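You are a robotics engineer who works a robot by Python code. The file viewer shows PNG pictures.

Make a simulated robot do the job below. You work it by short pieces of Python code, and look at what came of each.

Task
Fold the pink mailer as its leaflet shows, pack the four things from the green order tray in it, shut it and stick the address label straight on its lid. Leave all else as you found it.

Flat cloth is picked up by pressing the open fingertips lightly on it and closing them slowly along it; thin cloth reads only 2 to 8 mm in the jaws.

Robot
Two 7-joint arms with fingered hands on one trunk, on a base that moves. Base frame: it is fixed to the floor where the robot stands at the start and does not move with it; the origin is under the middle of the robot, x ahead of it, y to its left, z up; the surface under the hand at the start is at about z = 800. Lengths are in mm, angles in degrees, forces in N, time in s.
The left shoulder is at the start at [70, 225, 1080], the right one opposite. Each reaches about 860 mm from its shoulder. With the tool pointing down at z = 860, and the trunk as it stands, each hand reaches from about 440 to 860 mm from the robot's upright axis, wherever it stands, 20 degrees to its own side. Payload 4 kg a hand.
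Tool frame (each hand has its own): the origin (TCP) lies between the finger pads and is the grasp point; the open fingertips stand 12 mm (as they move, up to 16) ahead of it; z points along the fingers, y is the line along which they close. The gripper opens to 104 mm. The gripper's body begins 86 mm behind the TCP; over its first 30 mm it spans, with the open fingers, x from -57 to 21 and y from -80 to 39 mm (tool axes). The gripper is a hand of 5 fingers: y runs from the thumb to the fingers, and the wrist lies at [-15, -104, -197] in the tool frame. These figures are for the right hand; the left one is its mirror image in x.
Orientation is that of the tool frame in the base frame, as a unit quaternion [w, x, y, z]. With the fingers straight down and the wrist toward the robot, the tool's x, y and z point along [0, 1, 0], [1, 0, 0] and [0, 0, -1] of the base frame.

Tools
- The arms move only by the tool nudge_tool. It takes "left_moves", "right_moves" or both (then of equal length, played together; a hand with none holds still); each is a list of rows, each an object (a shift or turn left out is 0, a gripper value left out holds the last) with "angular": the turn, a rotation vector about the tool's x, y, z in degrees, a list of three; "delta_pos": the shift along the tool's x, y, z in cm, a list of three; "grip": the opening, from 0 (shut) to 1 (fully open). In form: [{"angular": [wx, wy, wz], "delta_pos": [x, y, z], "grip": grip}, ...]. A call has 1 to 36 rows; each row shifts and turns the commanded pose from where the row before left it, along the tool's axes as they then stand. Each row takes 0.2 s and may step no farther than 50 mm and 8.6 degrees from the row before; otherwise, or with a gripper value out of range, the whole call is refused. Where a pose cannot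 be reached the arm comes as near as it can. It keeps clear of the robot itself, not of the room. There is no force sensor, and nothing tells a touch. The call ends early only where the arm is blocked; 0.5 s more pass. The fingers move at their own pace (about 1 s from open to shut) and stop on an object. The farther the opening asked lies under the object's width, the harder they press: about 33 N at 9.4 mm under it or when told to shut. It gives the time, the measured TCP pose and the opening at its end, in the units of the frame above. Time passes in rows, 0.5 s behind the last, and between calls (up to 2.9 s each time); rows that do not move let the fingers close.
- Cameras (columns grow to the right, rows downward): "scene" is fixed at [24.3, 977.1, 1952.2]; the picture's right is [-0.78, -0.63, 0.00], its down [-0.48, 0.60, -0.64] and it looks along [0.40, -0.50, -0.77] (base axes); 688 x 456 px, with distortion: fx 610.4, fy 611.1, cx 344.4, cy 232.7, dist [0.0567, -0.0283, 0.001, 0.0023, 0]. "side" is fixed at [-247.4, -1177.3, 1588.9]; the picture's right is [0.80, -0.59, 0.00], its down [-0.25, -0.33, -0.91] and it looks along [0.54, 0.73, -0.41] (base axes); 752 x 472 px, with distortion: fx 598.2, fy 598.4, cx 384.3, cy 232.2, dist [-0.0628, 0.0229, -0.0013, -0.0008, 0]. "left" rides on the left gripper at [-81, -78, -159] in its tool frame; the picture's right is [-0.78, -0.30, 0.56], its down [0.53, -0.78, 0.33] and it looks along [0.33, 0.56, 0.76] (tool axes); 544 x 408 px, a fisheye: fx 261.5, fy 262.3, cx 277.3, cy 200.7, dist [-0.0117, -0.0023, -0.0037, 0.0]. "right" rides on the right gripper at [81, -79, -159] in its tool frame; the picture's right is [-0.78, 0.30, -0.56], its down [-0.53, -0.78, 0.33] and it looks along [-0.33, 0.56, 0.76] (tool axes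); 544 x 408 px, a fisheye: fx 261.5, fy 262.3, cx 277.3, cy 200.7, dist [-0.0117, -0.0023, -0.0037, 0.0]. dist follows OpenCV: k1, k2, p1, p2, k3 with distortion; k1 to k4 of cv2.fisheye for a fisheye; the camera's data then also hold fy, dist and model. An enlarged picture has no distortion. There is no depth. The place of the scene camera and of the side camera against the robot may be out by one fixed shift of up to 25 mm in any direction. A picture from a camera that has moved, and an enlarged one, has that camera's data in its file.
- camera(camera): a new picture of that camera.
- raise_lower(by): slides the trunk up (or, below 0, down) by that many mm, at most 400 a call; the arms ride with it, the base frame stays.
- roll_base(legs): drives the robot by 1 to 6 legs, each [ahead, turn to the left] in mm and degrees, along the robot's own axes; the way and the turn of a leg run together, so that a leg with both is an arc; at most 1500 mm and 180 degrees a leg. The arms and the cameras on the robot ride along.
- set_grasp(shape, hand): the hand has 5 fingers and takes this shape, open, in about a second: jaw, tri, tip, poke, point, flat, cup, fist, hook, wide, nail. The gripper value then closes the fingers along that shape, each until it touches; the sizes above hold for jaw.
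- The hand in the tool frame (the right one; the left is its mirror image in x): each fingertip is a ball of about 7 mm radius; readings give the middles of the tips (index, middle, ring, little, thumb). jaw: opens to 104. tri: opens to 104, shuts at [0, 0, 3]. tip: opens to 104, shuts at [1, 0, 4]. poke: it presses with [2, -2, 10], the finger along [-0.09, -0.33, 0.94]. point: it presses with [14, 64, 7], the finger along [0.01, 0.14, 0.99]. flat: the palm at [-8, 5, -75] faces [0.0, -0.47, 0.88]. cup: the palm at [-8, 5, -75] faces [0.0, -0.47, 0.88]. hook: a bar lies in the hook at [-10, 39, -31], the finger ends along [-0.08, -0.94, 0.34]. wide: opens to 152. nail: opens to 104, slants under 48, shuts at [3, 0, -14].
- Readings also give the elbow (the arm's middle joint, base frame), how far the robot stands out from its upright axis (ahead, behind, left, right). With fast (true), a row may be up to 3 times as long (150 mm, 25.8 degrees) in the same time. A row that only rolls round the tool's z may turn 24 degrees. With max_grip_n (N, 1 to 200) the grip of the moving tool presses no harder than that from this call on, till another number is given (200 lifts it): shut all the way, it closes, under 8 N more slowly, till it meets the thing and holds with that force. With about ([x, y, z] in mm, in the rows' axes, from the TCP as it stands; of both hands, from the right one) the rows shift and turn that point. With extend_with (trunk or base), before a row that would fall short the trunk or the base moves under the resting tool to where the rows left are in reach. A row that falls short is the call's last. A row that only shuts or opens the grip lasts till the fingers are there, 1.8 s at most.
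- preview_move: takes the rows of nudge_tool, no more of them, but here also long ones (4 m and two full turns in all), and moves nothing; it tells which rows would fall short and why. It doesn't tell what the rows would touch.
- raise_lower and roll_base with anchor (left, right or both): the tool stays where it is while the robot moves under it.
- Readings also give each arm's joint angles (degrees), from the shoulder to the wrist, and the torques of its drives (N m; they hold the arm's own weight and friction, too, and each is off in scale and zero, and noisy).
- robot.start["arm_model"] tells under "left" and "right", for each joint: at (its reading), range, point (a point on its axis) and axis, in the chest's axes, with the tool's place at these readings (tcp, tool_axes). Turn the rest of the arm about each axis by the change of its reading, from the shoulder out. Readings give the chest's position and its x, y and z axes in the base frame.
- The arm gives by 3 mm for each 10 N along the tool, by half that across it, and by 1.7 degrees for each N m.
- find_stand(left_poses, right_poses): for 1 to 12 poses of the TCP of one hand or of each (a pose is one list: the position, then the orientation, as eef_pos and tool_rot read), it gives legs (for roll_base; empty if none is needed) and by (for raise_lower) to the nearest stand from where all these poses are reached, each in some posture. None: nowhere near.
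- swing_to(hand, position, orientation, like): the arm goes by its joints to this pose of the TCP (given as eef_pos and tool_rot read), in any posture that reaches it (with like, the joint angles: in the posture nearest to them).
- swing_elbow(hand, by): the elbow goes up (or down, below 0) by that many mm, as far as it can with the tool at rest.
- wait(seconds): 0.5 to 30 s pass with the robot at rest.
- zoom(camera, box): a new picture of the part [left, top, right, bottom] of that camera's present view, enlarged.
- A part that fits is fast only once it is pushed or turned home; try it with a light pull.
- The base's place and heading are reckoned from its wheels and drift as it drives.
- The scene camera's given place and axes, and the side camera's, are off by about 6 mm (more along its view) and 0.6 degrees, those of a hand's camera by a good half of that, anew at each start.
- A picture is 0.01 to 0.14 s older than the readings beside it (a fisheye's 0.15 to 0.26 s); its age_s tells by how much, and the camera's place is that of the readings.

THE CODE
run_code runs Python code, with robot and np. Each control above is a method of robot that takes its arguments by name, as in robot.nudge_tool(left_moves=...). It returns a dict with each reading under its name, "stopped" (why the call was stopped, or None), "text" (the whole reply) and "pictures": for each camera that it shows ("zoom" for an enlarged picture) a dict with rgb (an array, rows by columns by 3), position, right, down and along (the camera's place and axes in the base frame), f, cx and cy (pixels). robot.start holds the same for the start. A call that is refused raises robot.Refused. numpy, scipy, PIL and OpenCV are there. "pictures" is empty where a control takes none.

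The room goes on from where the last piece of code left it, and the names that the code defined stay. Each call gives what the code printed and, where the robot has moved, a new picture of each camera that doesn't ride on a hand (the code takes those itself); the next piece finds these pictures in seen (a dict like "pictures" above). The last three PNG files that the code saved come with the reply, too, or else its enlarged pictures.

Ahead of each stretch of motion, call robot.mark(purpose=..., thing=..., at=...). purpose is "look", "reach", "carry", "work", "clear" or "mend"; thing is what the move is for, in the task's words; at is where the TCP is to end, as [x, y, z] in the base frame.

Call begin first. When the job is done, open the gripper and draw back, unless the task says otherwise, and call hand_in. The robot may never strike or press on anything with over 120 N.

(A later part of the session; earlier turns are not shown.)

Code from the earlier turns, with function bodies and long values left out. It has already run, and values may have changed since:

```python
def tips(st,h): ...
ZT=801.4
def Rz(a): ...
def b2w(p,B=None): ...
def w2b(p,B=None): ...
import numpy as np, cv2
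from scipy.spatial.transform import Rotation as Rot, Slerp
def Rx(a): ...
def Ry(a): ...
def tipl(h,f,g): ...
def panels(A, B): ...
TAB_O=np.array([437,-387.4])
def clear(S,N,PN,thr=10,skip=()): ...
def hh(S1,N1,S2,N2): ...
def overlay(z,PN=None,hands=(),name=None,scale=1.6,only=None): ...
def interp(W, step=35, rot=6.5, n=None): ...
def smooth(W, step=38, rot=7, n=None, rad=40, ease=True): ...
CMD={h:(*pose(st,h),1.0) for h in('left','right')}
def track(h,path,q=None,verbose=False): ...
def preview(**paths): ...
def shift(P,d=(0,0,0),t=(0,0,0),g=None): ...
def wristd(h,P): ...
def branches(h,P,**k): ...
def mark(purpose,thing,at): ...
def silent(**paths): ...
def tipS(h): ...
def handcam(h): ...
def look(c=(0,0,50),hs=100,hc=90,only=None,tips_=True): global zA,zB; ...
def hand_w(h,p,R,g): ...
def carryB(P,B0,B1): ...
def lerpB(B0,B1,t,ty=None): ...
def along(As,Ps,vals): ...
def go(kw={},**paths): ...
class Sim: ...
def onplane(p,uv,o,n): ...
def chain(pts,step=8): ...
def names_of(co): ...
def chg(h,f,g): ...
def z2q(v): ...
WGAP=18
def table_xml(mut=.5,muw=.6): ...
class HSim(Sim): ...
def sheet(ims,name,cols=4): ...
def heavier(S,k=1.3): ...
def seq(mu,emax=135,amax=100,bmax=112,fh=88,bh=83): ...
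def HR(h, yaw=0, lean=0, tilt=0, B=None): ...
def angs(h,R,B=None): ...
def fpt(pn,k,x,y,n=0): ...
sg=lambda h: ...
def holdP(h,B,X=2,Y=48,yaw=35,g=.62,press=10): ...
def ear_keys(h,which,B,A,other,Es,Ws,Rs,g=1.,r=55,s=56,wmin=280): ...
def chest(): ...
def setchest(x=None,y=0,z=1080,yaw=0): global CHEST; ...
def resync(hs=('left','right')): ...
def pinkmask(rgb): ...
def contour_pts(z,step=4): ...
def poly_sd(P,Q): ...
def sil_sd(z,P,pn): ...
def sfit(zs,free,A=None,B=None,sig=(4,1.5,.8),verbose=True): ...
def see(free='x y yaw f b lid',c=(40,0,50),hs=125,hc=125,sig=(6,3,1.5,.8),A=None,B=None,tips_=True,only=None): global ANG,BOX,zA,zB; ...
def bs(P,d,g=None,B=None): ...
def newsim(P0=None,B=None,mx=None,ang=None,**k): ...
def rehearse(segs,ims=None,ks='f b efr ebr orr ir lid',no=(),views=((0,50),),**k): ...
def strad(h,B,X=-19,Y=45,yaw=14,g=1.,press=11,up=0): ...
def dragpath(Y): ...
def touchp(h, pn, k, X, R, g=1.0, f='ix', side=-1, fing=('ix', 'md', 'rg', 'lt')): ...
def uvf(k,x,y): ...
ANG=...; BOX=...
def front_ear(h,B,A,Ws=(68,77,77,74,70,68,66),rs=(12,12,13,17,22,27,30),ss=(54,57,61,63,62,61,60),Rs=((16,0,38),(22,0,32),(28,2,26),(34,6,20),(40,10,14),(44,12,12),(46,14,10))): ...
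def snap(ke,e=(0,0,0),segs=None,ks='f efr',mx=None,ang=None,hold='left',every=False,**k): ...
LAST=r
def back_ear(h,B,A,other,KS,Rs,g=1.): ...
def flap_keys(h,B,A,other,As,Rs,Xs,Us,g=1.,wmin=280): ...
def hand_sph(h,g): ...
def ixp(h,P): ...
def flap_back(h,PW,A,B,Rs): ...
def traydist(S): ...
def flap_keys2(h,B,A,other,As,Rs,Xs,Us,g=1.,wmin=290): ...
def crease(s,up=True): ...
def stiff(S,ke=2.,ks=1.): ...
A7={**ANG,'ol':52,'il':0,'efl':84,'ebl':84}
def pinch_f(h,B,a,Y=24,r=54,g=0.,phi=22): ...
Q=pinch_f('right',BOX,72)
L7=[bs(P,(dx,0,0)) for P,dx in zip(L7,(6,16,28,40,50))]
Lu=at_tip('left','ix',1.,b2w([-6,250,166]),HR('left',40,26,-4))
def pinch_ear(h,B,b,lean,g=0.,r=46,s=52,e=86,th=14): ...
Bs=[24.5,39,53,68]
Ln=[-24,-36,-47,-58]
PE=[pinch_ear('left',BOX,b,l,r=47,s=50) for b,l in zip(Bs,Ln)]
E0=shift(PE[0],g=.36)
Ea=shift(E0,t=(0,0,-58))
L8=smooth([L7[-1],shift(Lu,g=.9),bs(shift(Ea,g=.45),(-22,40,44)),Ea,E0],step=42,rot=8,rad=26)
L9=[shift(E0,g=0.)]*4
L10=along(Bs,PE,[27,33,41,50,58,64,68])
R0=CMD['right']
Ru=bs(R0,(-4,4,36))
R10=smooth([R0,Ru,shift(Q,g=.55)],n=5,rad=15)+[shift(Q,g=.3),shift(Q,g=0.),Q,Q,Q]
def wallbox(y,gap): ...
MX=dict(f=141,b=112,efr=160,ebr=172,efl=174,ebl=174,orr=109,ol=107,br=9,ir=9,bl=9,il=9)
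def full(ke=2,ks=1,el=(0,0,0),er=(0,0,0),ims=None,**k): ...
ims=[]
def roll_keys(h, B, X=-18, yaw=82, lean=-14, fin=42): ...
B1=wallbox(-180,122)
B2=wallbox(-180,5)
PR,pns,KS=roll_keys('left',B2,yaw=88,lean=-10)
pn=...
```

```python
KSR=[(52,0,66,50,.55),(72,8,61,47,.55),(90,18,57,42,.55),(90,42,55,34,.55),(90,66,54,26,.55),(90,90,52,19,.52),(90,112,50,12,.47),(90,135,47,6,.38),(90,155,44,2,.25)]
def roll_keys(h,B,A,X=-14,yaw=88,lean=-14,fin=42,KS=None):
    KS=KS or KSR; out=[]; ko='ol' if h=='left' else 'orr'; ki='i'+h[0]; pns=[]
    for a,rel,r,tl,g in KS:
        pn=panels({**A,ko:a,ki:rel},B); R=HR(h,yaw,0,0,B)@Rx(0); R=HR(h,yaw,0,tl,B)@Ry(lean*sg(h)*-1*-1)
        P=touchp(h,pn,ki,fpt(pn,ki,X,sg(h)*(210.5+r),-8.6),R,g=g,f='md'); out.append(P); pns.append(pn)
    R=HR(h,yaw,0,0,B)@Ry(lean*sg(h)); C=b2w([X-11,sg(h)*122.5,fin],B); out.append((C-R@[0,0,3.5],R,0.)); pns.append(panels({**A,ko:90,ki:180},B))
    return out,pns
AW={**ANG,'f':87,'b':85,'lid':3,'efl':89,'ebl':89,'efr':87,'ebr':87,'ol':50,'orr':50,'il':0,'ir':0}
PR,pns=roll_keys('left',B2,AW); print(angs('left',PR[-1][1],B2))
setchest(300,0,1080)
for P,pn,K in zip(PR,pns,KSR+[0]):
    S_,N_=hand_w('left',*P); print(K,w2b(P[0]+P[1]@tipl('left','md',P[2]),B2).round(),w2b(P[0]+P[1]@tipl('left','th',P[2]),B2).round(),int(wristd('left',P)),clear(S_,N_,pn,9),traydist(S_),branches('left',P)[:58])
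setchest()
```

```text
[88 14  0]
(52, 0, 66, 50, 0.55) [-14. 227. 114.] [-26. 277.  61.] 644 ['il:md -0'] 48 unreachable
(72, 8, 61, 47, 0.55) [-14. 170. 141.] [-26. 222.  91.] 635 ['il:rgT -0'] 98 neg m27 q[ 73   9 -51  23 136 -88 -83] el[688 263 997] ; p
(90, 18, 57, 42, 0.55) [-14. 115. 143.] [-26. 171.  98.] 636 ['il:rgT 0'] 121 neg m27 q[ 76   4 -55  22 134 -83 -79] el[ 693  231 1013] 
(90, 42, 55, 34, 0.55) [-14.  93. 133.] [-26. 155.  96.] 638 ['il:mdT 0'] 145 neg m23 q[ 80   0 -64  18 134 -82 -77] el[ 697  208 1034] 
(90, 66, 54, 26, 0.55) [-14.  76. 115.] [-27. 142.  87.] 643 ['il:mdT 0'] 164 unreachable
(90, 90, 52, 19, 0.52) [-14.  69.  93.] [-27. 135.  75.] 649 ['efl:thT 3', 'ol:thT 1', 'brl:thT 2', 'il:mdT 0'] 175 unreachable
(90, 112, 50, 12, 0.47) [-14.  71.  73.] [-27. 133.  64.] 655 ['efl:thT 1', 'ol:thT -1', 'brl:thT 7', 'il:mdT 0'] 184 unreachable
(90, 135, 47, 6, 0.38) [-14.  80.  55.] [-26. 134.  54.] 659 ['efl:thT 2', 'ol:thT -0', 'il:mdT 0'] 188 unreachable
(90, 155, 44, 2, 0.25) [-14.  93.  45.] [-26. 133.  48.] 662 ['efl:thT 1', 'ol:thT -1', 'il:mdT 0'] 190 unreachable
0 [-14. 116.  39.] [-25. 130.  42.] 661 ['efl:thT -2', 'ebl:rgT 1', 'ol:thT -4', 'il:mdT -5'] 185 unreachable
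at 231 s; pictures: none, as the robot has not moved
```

```python
def roll_keys(h,B,A,X=-14,yaw=88,lean=-14,fin=42,KS=None):
    KS=KS or KSR; out=[]; ko='ol' if h=='left' else 'orr'; ki='i'+h[0]; pns=[]
    for a,rel,r,tl,g in KS:
        pn=panels({**A,ko:a,ki:rel},B); R=HR(h,yaw,0,tl,B)@Ry(-lean*sg(h))
        P=touchp(h,pn,ki,fpt(pn,ki,X,sg(h)*(210.5+r),-8.6),R,g=g,f='md'); out.append(P); pns.append(pn)
    R=HR(h,yaw,0,0,B)@Ry(-lean*sg(h)); C=b2w([X-11,sg(h)*122.5,fin],B); out.append((C-R@[0,0,3.5],R,0.)); pns.append(panels({**A,ko:90,ki:180},B))
    return out,pns
PR,pns=roll_keys('left',B2,AW); print(angs('left',PR[-1][1],B2))
setchest(300,0,1080)
for P,pn,K in zip(PR,pns,KSR+[0]):
    S_,N_=hand_w('left',*P); print(K,w2b(P[0]+P[1]@tipl('left','md',P[2]),B2).round(),w2b(P[0]+P[1]@tipl('left','th',P[2]),B2).round(),int(wristd('left',P)),clear(S_,N_,pn,9),traydist(S_),branches('left',P)[:58])
setchest()
def wallsim(ke=2,ks=1,el=(0,0,0),er=(0,0,0),ims=None,gap=5,fa=88,press=8,PR=None,verbose=True,**k):
    Q1=pinch_f('right',B1,74); Lw=bs(PR[0],(0,22,10),B=B2)
    S=stiff(newsim(P0=dict(left=Lw,right=shift(Q1,g=.15)),B=B1,ang=dict(f=74,b=66),mx=MX,err=dict(left=el,right=er),**k),ke,ks); ks_='f b efl ebl ol bl il ebr orr lid'
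    def st(nm,show=True,**p):
        S.run(**p)
        if verbose or show==2: print(nm,S.line(ks_,no=('R.thT>f','R.ixT>f','R.mdT>f','R.rgT>f')))
        if ims is not None: ims.append(S.draw(0,12,c=b2w([0,80,80],B2),sc=1.5))
    Bg=wallbox(-180,gap); Q2=pinch_f('right',Bg,fa)
    Lfar=bs(Lw,(0,60,60)); S.cmd['left']=Lfar; S.d.qpos[S.H['left']['q']:S.H['left']['q']+3]=Lfar[0]/1e3
    S.run(right=[Q1]*2); st('push',right=interp([Q1,Q2],n=9)+[Q2]); st('press',right=[shift(Q2,(0,0,-press))]*2,left=[Lw]*2)
    Bm=S.box(); Bm=dict(c=np.r_[Bm['c'][:2],ZT],yaw=Bm['yaw']); PRm=[carryB(P,B2,Bm) for P in PR]
    for i in range(len(PR)): st(str(KSR[i][:2]) if i<len(KSR) else 'shut',show=2 if i==len(PR)-1 else 1,left=interp([S.cmd['left'],PRm[i]],n=2)+([PRm[i]]*3 if i==len(PR)-1 else []))
    return S
ims=[]; S=wallsim(PR=PR,ims=ims); sheet(ims,'a.png',4)
```

```text
[ 88 -14   0]
(52, 0, 66, 50, 0.55) [-14. 228. 113.] [-27. 273.  57.] 549 ['il:md -0'] 49 neg m47 q[ 45  24 -28  69 117 -61 -82] el[598 351 877] ; p
(72, 8, 61, 47, 0.55) [-14. 173. 141.] [-27. 221.  87.] 539 ['il:ixT -0'] 93 neg m47 q[ 52  24 -38  73 115 -53 -75] el[620 346 901] ; p
(90, 18, 57, 42, 0.55) [-14. 118. 144.] [-27. 171.  95.] 540 ['il:ixT -0'] 121 neg m46 q[ 61  23 -53  72 117 -44 -70] el[647 339 940] ; p
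(90, 42, 55, 34, 0.55) [-14.  96. 135.] [-27. 154.  94.] 542 ['il:ixT 0'] 148 neg m46 q[ 70  23 -67  72 117 -40 -64] el[666 336 984] ; p
(90, 66, 54, 26, 0.55) [-14.  78. 119.] [-27. 142.  86.] 549 ['ol:thT 8', 'brl:thT 8', 'il:ixT -0'] 169 neg m44 q[ 80  21 -81  69 119 -37 -60] el[ 681  322 1028] 
(90, 90, 52, 19, 0.52) [-14.  69.  97.] [-27. 133.  73.] 556 ['efl:thT 1', 'ol:thT -1', 'brl:thT 1', 'il:ixT -0'] 181 neg m40 q[ 83  17 -86  67 115 -39 -55] el[ 689  303 1044] 
(90, 112, 50, 12, 0.47) [-14.  69.  76.] [-27. 131.  61.] 563 ['efl:thT -1', 'ol:thT -3', 'brl:th 7', 'il:ixT -0'] 190 neg m37 q[ 90  14 -99  64 122 -37 -54] el[ 695  283 1080] 
(90, 135, 47, 6, 0.38) [-14.  79.  57.] [-27. 132.  50.] 568 ['efl:thT -0', 'ol:thT -2', 'il:ixT -0'] 193 neg m35 q[ 88  12 -94  62 110 -44 -48] el[ 697  272 1065] 
(90, 155, 44, 2, 0.25) [-14.  92.  46.] [-26. 132.  43.] 571 ['efl:thT -0', 'ol:thT -2', 'il:ixT 0'] 194 neg m34 q[ 85  11 -89  61 101 -49 -46] el[ 697  265 1051] 
0 [-14. 116.  44.] [-25. 130.  42.] 570 ['efl:thT -2', 'ebl:ltT 1', 'ol:thT -4', 'brl:ltT 3', 'il:mdT -5'] 192 neg m34 q[ 83  11 -85  61  97 -53 -45] el[ 696  268 1044] 
push f 92 b 88 efl 89 ebl 86 ol 52 bl -0 il -0 ebr 85 orr 50 lid 2 | B [ 977 -184    0] y-0.5 t[0 0] | R.ltT>f 1.4
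press f 92 b 88 efl 89 ebl 86 ol 52 bl -0 il -0 ebr 85 orr 50 lid 2 | B [ 977 -184    0] y-0.5 t[0 0] | R.ltT>f 0.4
(52, 0) f 92 b 88 efl 89 ebl 86 ol 52 bl 0 il 0 ebr 85 orr 50 lid 2 | B [ 977 -184    0] y-0.5 t[0 0] | R.ltT>f 0.4
(72, 8) f 92 b 88 efl 89 ebl 88 ol 73 bl 3 il 2 ebr 85 orr 50 lid 2 | B [ 977 -184    0] y-0.4 t[0 0] | L.md>il 0.4 R.ltT>f 0.4 L.ixT>il 0.5
(90, 18) f 92 b 88 efl 90 ebl 90 ol 90 bl 9 il 8 ebr 85 orr 50 lid 2 | B [ 977 -184    0] y-0.4 t[0 0] | L.ixT>il 1.0 R.ltT>f 0.4
(90, 42) f 92 b 88 efl 90 ebl 90 ol 90 bl 20 il 19 ebr 85 orr 50 lid 2 | B [ 977 -184    0] y-0.4 t[0 0] | L.ixT>il 2.5 R.ltT>f 0.4
(90, 66) f 92 b 88 efl 90 ebl 90 ol 90 bl 32 il 31 ebr 85 orr 50 lid 2 | B [ 977 -184    0] y-0.4 t[0 0] | L.ixT>il 2.6 R.ltT>f 0.4
(90, 90) f 92 b 88 efl 90 ebl 90 ol 90 bl 44 il 43 ebr 85 orr 50 lid 2 | B [ 977 -184    0] y-0.4 t[0 0] | L.ixT>il 2.6 R.ltT>f 0.4
(90, 112) f 91 b 88 efl 90 ebl 90 ol 90 bl 54 il 54 ebr 85 orr 50 lid 2 | B [ 977 -184    0] y-0.4 t[0 0] | L.ixT>il 6.2 R.ltT>f 0.4 L.thT>ol 4.8
(90, 135) f 91 b 88 efl 90 ebl 90 ol 90 bl 66 il 67 ebr 85 orr 50 lid 2 | B [ 977 -184    0] y-0.4 t[0 0] | L.thT>ol 5.2 L.ixT>il 3.2 R.ltT>f 0.1
(90, 155) f 91 b 88 efl 90 ebl 90 ol 90 bl 76 il 77 ebr 85 orr 50 lid 2 | B [ 977 -184    0] y-0.4 t[0 0] | L.thT>ol 4.2 L.ixT>il 3.4 R.ltT>f 0.1
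shut f 91 b 88 efl 89 ebl 89 ol 86 bl 93 il 93 ebr 86 orr 50 lid 2 | B [ 978 -184    0] y-0.2 t[0 0] | L.thT>ol 38.2 L.ixT>il 16.7 R.ltT>f 0.6 L.mdT>il 14.1 L.rgT>il 9.0 L.ltT>il 3.9 L.ixT>efl 13.9 L.mdT>efl 12.4 L.rgT>efl 8.8 L.ltT>ebl 3.5
at 231 s; pictures: a.png
```

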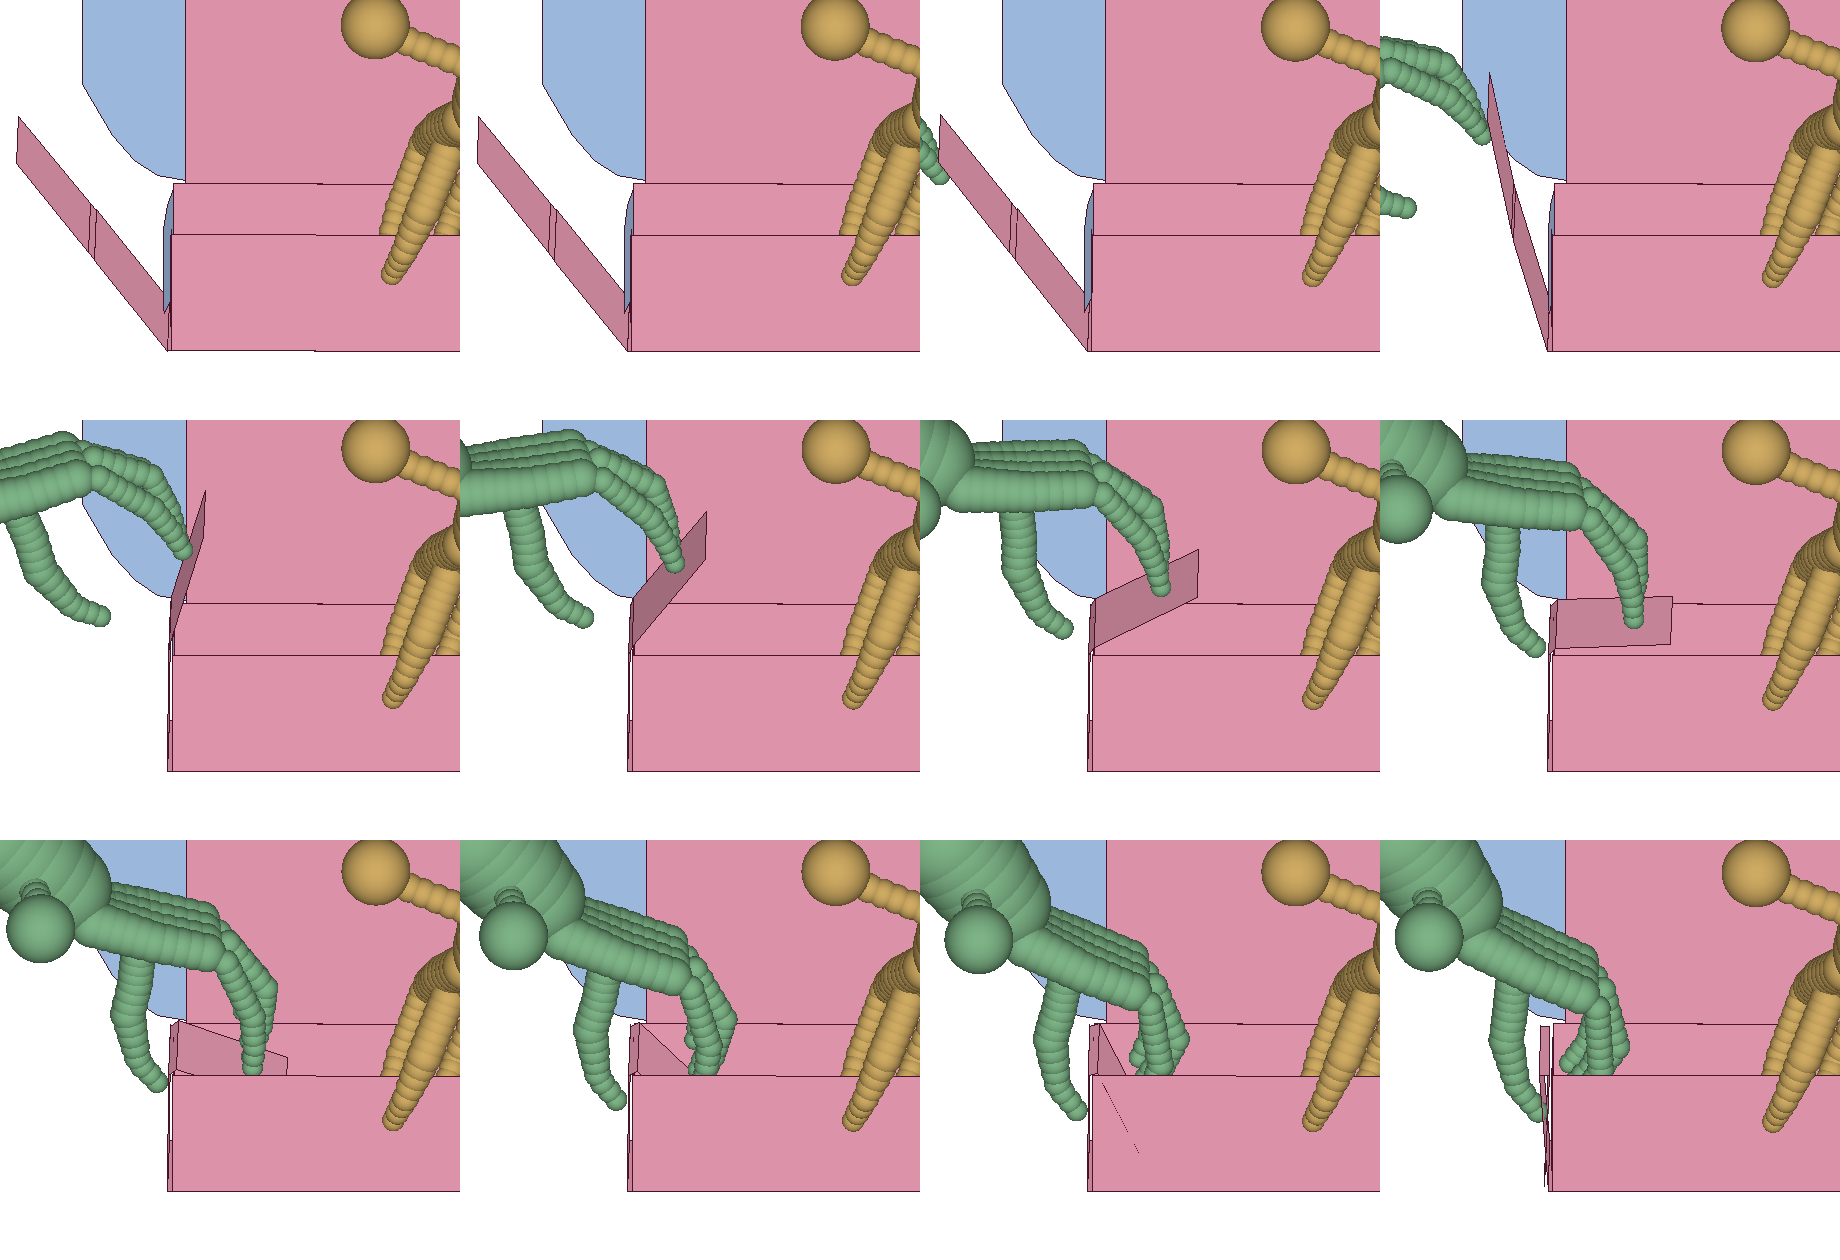

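```python
L8a=smooth([L7[-1],shift(Lu,g=.9),bs(shift(Ea,g=.45),(-22,40,44)),shift(E0,t=(0,0,-46))],step=42,rot=8,rad=26)
print(silent(left=L7+L8a))
mark('reach','pink mailer: back left ear, to lift the back wall',E0[0]); r=go(left=L7+L8a)
see('x y yaw b lid ol',A=A7,sig=(6,3,1.5,1),hs=90,hc=80,c=(60,80,60))
hc=handcam('left'); overlay(hc,panels(ANG,BOX),[tipS('left')],'c.png',scale=2,only=['ebl','b','ol','il'])
```

```text
every row is in reach
t 237.6 rows 20 chest [-132.3, 1.1, 1079.4]
left at [565.7  27.6 911.7] err [-1.2  0.4  0. ] rot err [ 0.  -0.1  0.2] open 37.7 q [ 88.  14. -79.  61.  83. -65. -48.] elbow [ 264.  285. 1075.]
right at [ 404.4 -137.   811.6] err [4.8 2.3 7.8] rot err [ 0.4 -2.1  0.1] open 96.4 q [-64. 142.  43. 116.  47. -37.  87.] elbow [ 185. -416. 1184.]
{'x': 484.5, 'y': -85.9, 'yaw': 0.2, 'b': 24.6, 'lid': -1.4, 'ol': 53.0} inl 0.18 outside 280
at 241 s; pictures: scene, side, a.png, b.png, c.png
```

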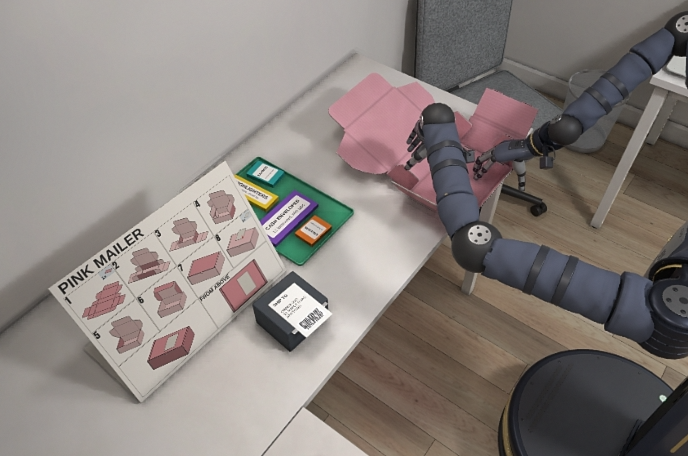

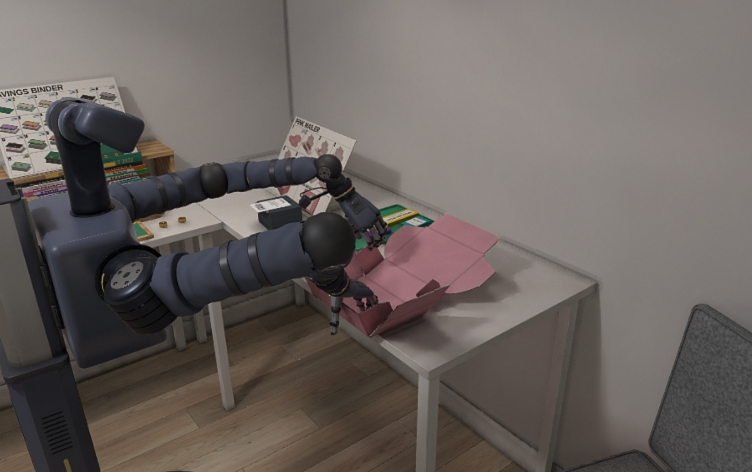

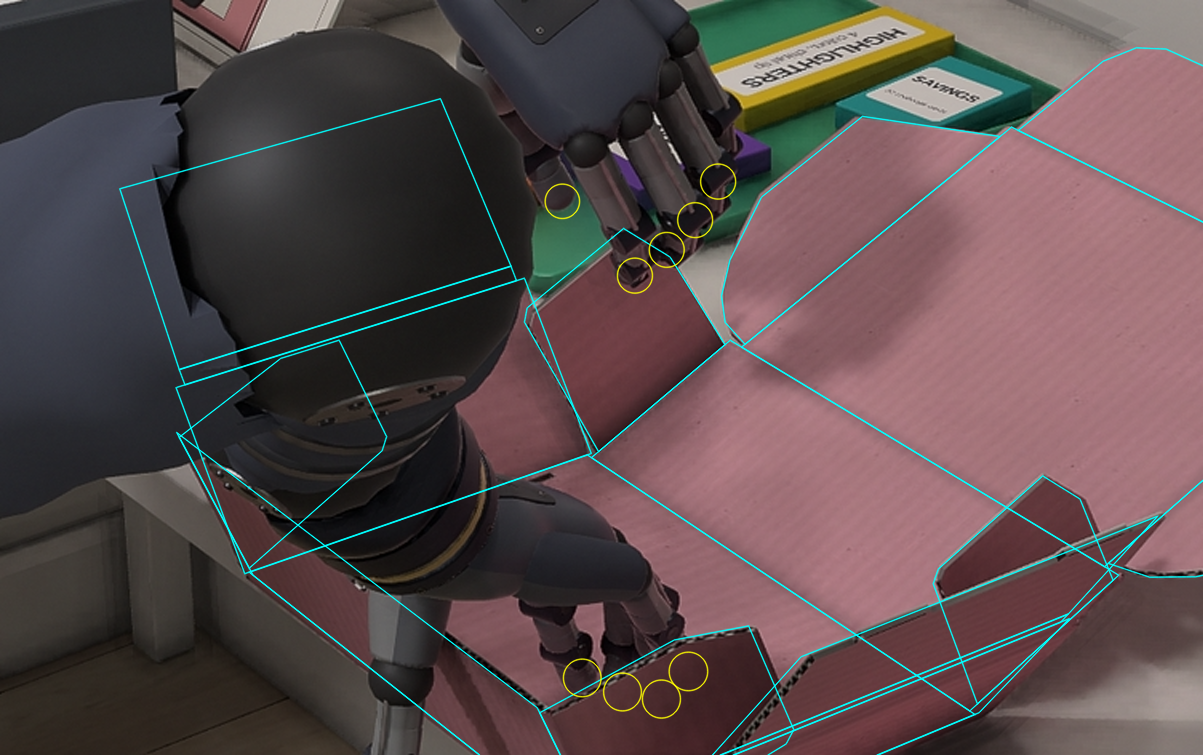

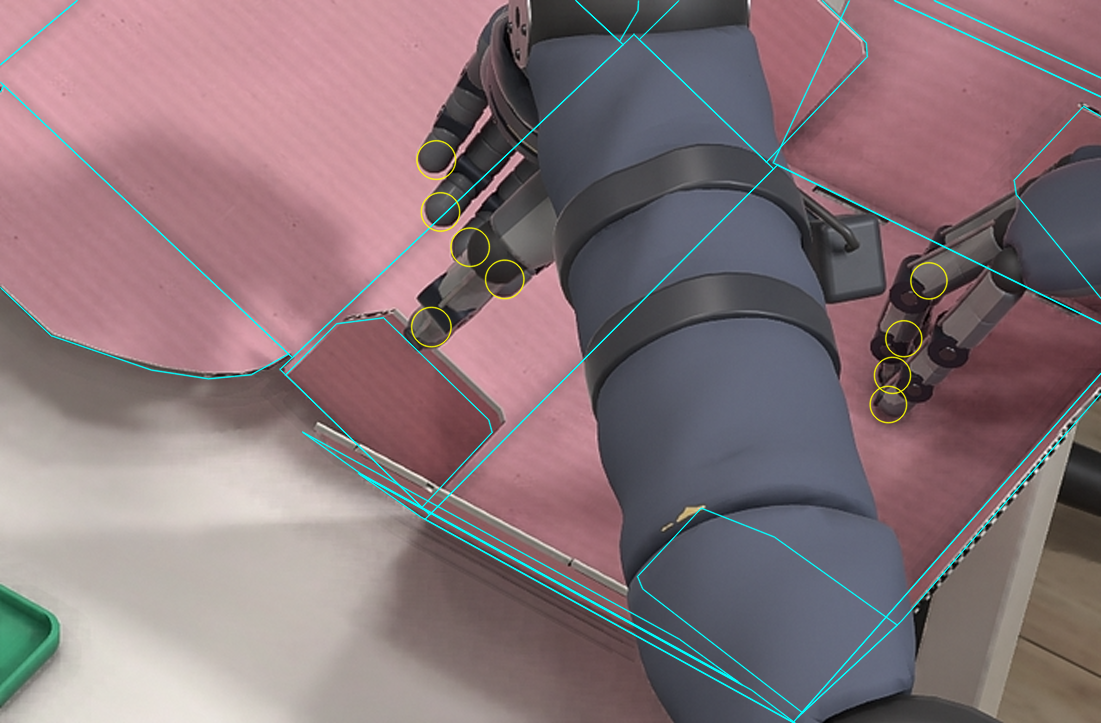

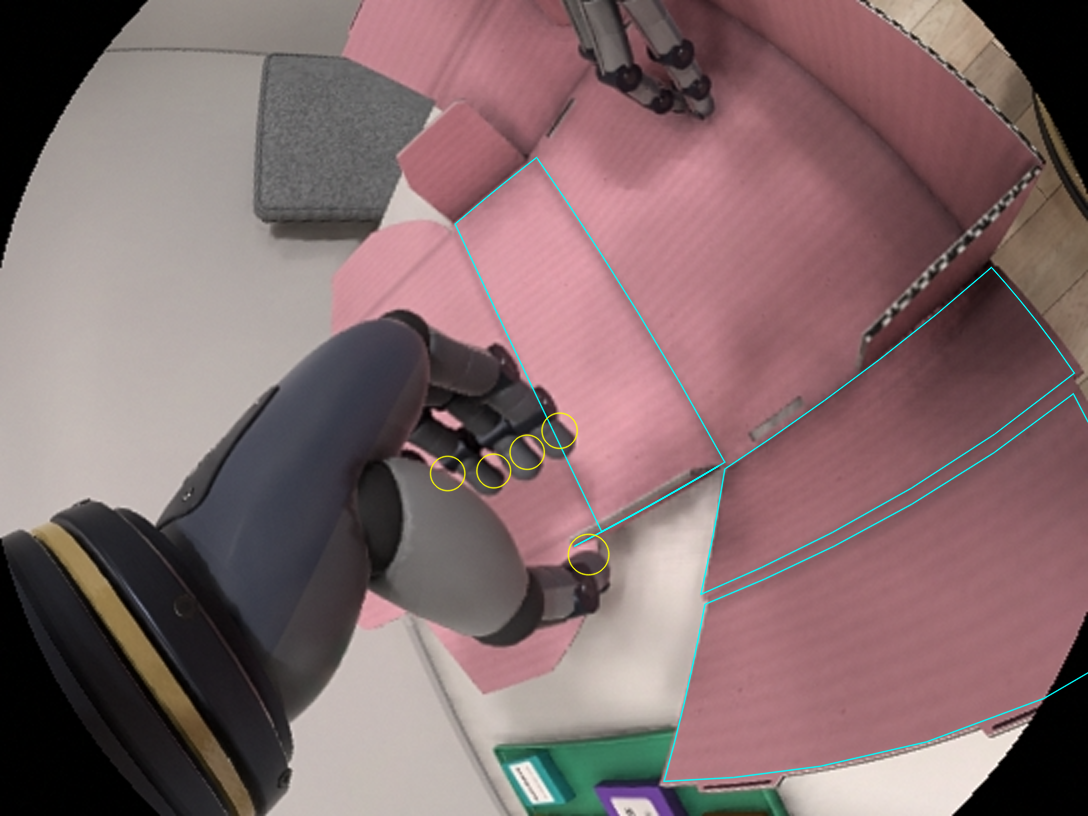

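```python
BOX=dict(c=np.array([484.9,-87.9,ZT]),yaw=.8); ANG.update(ol=54.5,b=24.5,ebl=85)
print(w2b(tips(LAST,'left')).round())
Ld=[bs(shift(E0,t=(0,0,-26)),(0,4,0)),shift(E0,t=(0,0,-8)),E0]
mark('reach','pink mailer: take the back left ear',E0[0]); r=go(kw=dict(max_grip_n=12),left=Ld+[shift(E0,g=0.)])
print(LAST['left_fingertips']); hc=handcam('left'); overlay(hc,panels(ANG,BOX),[tipS('left')],'c.png',scale=2,only=['ebl','b','ol','il'])
```

```text
[[ 81.  90.  99.]
 [ 97.  90. 106.]
 [111.  90. 115.]
 [118.  84. 132.]
 [ 81. 139. 113.]]
t 244.7 rows 4 chest [-132.2, 0.7, 1079.4]
left at [583.9  36.5 872.1] err [-1.  -2.   1.2] rot err [-0.1 -0.2  0. ] open 0.5 q [ 85.  13. -79.  55.  83. -62. -54.] elbow [ 263.  278. 1053.]
right at [ 403.7 -138.1  812.3] err [4.1 1.2 8.5] rot err [ 0.4 -2.1  0.1] open 95.9 q [-64. 142.  43. 116.  47. -37.  87.] elbow [ 185. -416. 1184.]
[[-6.0, 4.0, 5.4], [11.3, 4.5, 2.7], [27.5, 1.8, 0.5], [40.8, 2.4, -12.2], [0.3, -10.0, 2.4]]
at 246 s; pictures: scene, side, c.png
```

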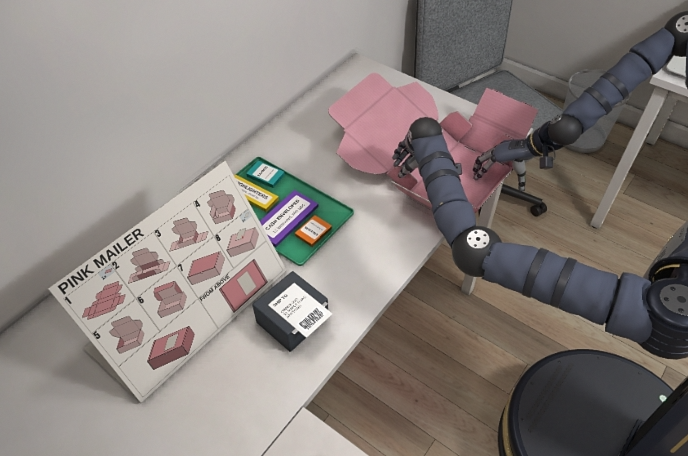

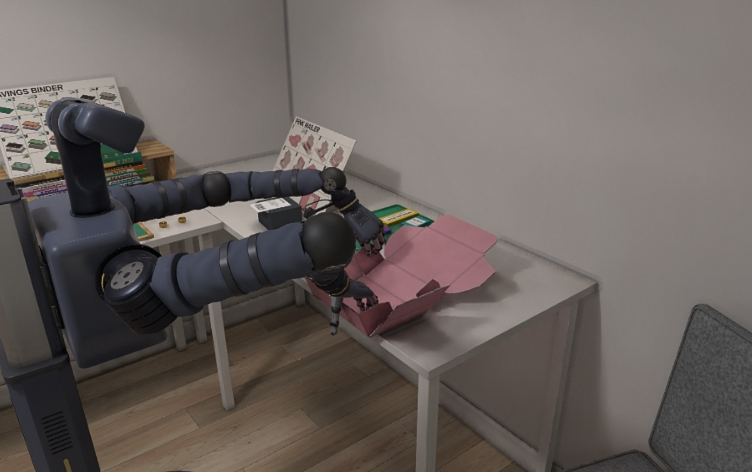

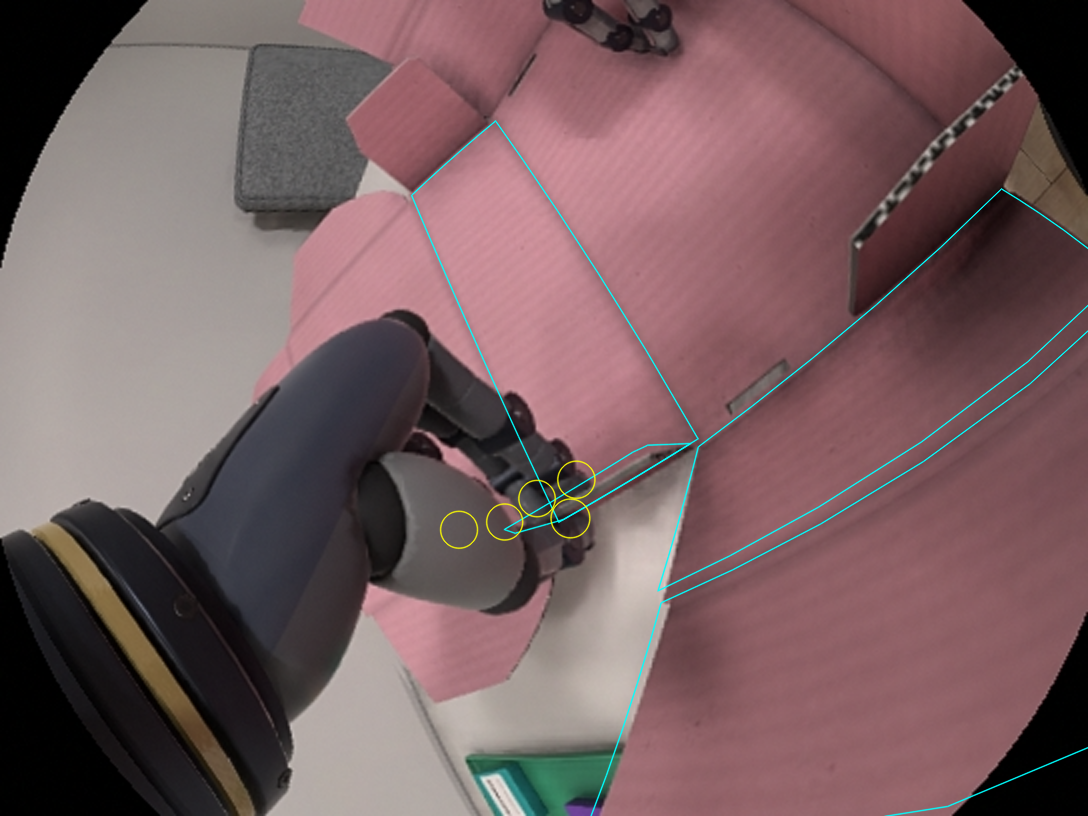

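```python
import inspect
look(c=(0,0,50),hs=170,hc=170)
```

```text
at 248 s; pictures: a.png, b.png
```

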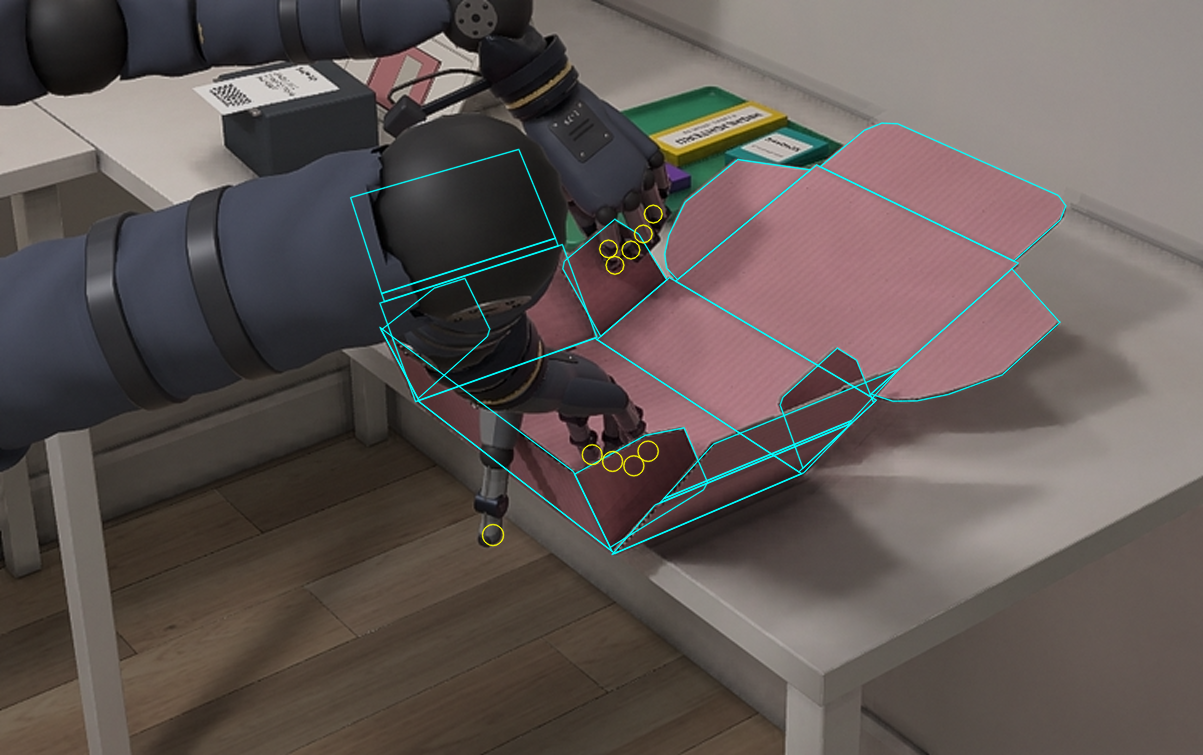

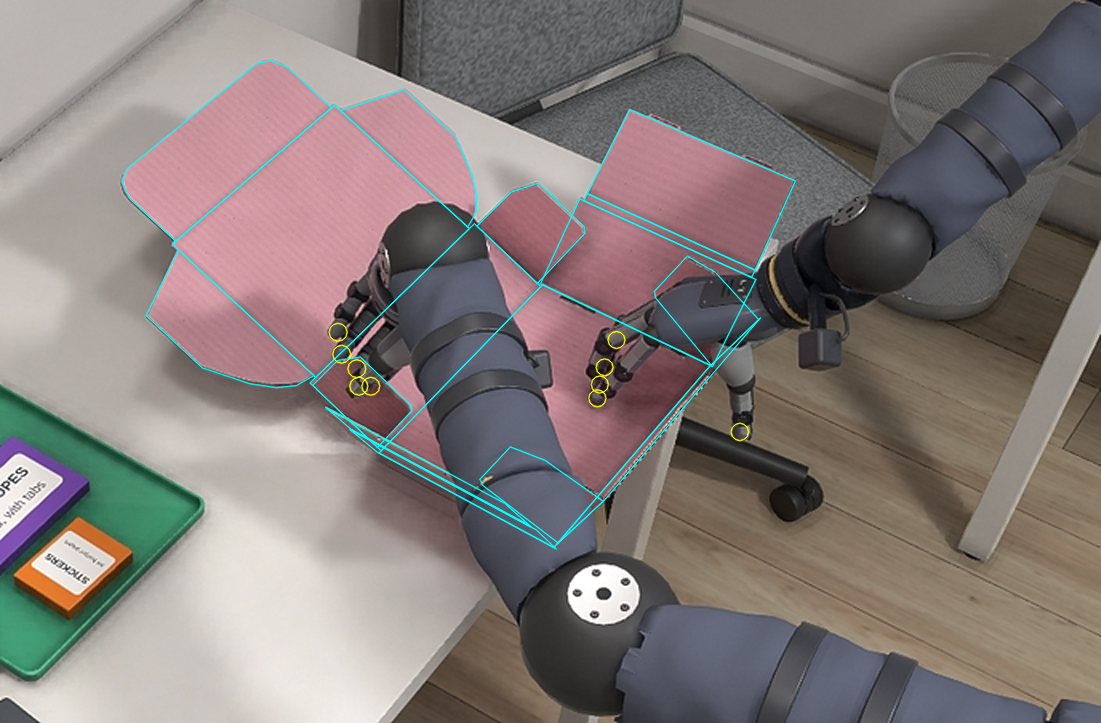

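```python
preview(left=L10)
mark('work','back wall of the pink mailer',L10[-1][0])
r=go(left=L10)
see('x y yaw b lid ol orr',c=(30,0,110),hs=190,hc=190,A={'b':66})
```

```text
every row is in reach
t 252.2 rows 7 chest [-133.5, 1.5, 1079.3]
left at [532.7  37.9 868.5] err [0.  0.  1.5] rot err [ 0.  -0.4 -0.1] open 0.9 q [ 75.  30. -86.  98.  25. -49. -13.] elbow [ 225.  371. 1008.]
right at [ 404.1 -136.5  813. ] err [4.5 2.8 9.2] rot err [ 0.3 -2.   0.2] open 96.0 q [-64. 142.  43. 116.  46. -37.  87.] elbow [ 187. -416. 1182.]
{'x': 484.1, 'y': -86.9, 'yaw': 1.4, 'b': 62.7, 'lid': -2.4, 'ol': 53.6, 'orr': 53.0} inl 0.38 outside 111
at 254 s; pictures: scene, side, a.png, b.png
```

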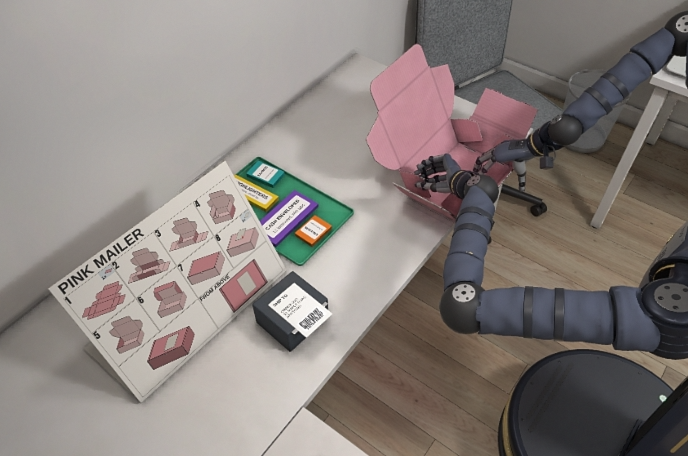

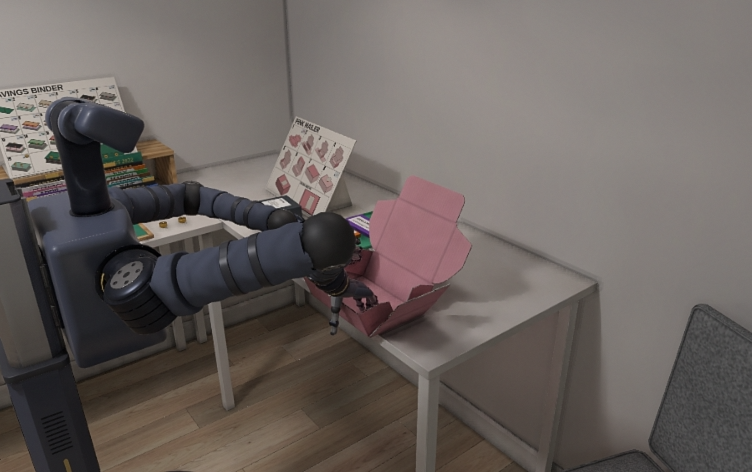

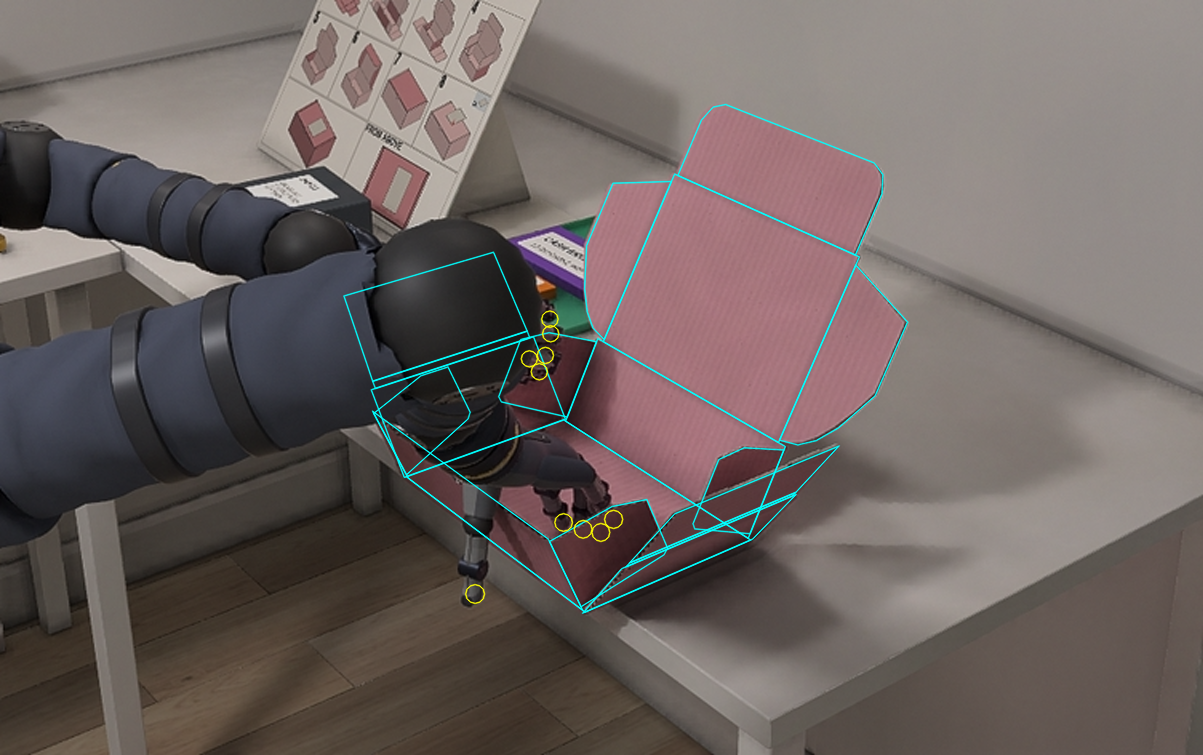

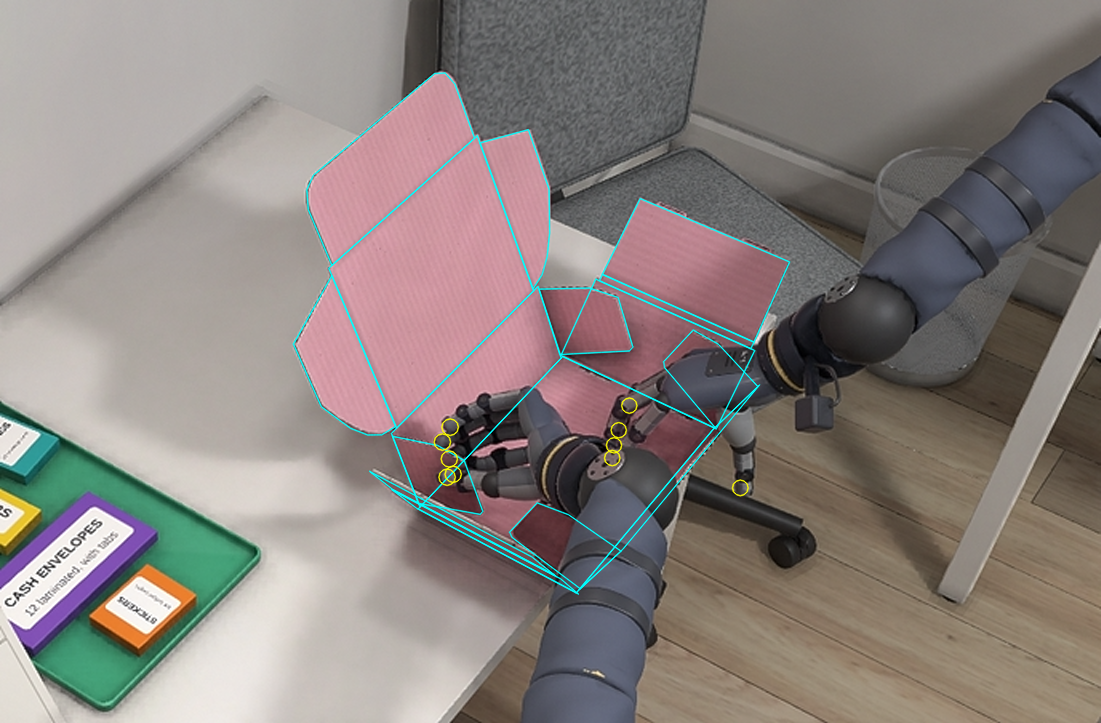

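```python
pn=panels(ANG,BOX)
SLh,NLh=hand_w('left',*CMD['left'])
Q=pinch_f('right',BOX,72)
print(Q[0],R10[-1][0],np.degrees(Rot.from_matrix(Q[1].T@R10[-1][1]).magnitude()))
for P in R10[:7]:
    S,N=hand_w('right',*P)
    print(P[0].round(),round(P[2],2),clear(S,N,pn,8),hh(S,N,SLh,NLh))
for t in track('right',R10[:5]): print(t[0].round(),round(t[1],1),round(t[2],1),t[3].round(),t[4].round())
print(track('left',[CMD['left']])[0][3:])
preview(right=R10)
print(LAST['text'])
```

```text
[ 386.07 -114.65  857.34] [ 386.5  -114.53  857.34] 0.6538674654418667
[ 397. -136.  831.] 1.0 [] 96(ix-ix)
[ 393. -129.  845.] 0.85 [] 95(ix-ix)
[ 390. -122.  851.] 0.7 [] 96(ix-ix)
[ 387. -117.  856.] 0.6 [] 97(ixT-ix)
[ 387. -115.  857.] 0.55 [] 97(ixT-ix)
[ 387. -115.  857.] 0.3 [] 102(ix-ix)
[ 387. -115.  857.] 0.0 ['f:thT -5'] 107(ix-ix)
[-60. 143.  41. 116.  55. -36.  83.] 0.0 0.0 [ 179. -410. 1205.] [ 303. -188. 1027.]
[-59. 140.  41. 121.  40. -37. 100.] 0.0 0.0 [ 167. -427. 1201.] [ 279. -197. 1026.]
[-61. 137.  40. 126.  22. -40. 120.] 0.0 0.0 [ 162. -439. 1189.] [ 256. -203. 1011.]
[-62. 137.  39. 128.  11. -44. 133.] 0.0 0.0 [ 162. -442. 1183.] [ 240. -204.  999.]
[-62. 137.  38. 129.   6. -47. 138.] 0.0 0.0 [ 163. -441. 1182.] [ 234. -204.  994.]
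(array([ 224.45,  370.35, 1004.03]), array([356.22,  89.2 , 994.43]))
every row is in reach
time: 252.2
left_eef_pos: [532.7, 37.9, 868.5]
left_tool_rot: [-0.109, 0.866, 0.064, 0.484]
left_gripper_width: 0.9
left_shape: jaw
left_fingertips: [[-5.6, 3.7, 4.5], [9.7, 4.0, 2.1], [28.6, 1.1, -0.1], [40.8, 2.4, -12.2], [0.3, -10.0, 2.4]]
left_joint angles: [75.4, 29.8, -86.1, 98.5, 25.3, -49.0, -12.7]
left_joint torques: [13.56, 2.79, 4.72, -0.29, -0.04, 0.18, 0.19]
left_elbow: [225.0, 371.4, 1007.7]
right_eef_pos: [404.1, -136.5, 813.0]
right_tool_rot: [-0.002, 0.591, 0.806, 0.023]
right_gripper_width: 96.0
right_shape: jaw
right_fingertips: [[6.2, 56.8, 3.4], [-11.4, 59.2, 4.0], [-28.6, 59.6, 0.2], [-42.9, 57.1, -19.1], [-0.5, -58.6, 1.4]]
right_joint angles: [-64.3, 142.4, 42.6, 115.5, 46.5, -36.7, 87.1]
right_joint torques: [7.06, 3.46, 2.33, 0.31, 1.01, -0.45, 0.48]
right_elbow: [187.4, -416.3, 1182.4]
left joints allow a turn about the tool's z of: [170.0, -140.0]
trunk travel left (down, up): [-575.0, 365.0]
robot x, y, heading: [-126.8, -1.2, -0.2]
stands out: [690.0, 270.0, 436.0, 493.0]
chest position: [-133.5, 1.5, 1079.3]
chest axes: [[1.0, -0.0013, 0.0016], [0.0013, 1.0, -0.0004], [-0.0016, 0.0004, 1.0]]
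at 256 s; pictures: scene, side
```

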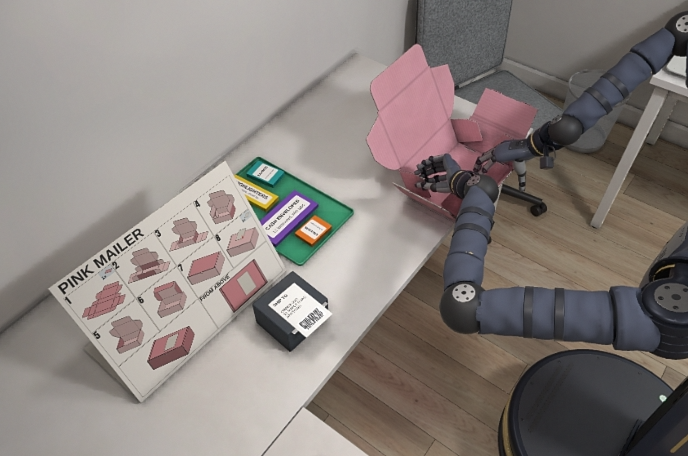

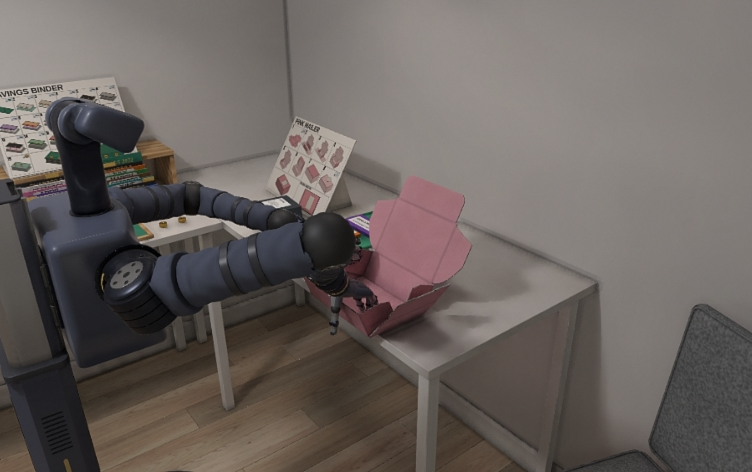

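```python
mark('reach','front wall of the pink mailer',R10[-1][0])
r=go(right=R10[:8],kw=dict(max_grip_n=15))
see('x y yaw b lid ol orr',c=(30,0,110),hs=190,hc=190)
print(LAST['right_fingertips'])
```

```text
t 261.8 rows 10 chest [-132.4, 0.7, 1080.6]
left at [533.2  37.8 868.2] err [ 0.5 -0.1  1.2] rot err [-0.  -0.  -0.1] open 0.3 q [ 75.  30. -86.  98.  25. -49. -13.] elbow [ 226.  372. 1008.]
right at [ 386.3 -114.3  856.5] err [-0.2  0.2 -0.8] rot err [0.2 0.  0.1] open 0.2 q [-67. 133.  43. 130.   8. -47. 132.] elbow [ 162. -457. 1160.]
{'x': 489.2, 'y': -88.6, 'yaw': 4.0, 'b': 61.7, 'lid': -1.8, 'ol': 52.5, 'orr': 52.5} inl 0.39 outside 110
[[5.5, 1.4, 4.5], [-10.4, 4.0, 3.9], [-27.9, 5.5, -0.1], [-43.1, 4.5, -11.3], [0.5, -11.1, 4.0]]
at 262 s; pictures: scene, side, a.png, b.png
```

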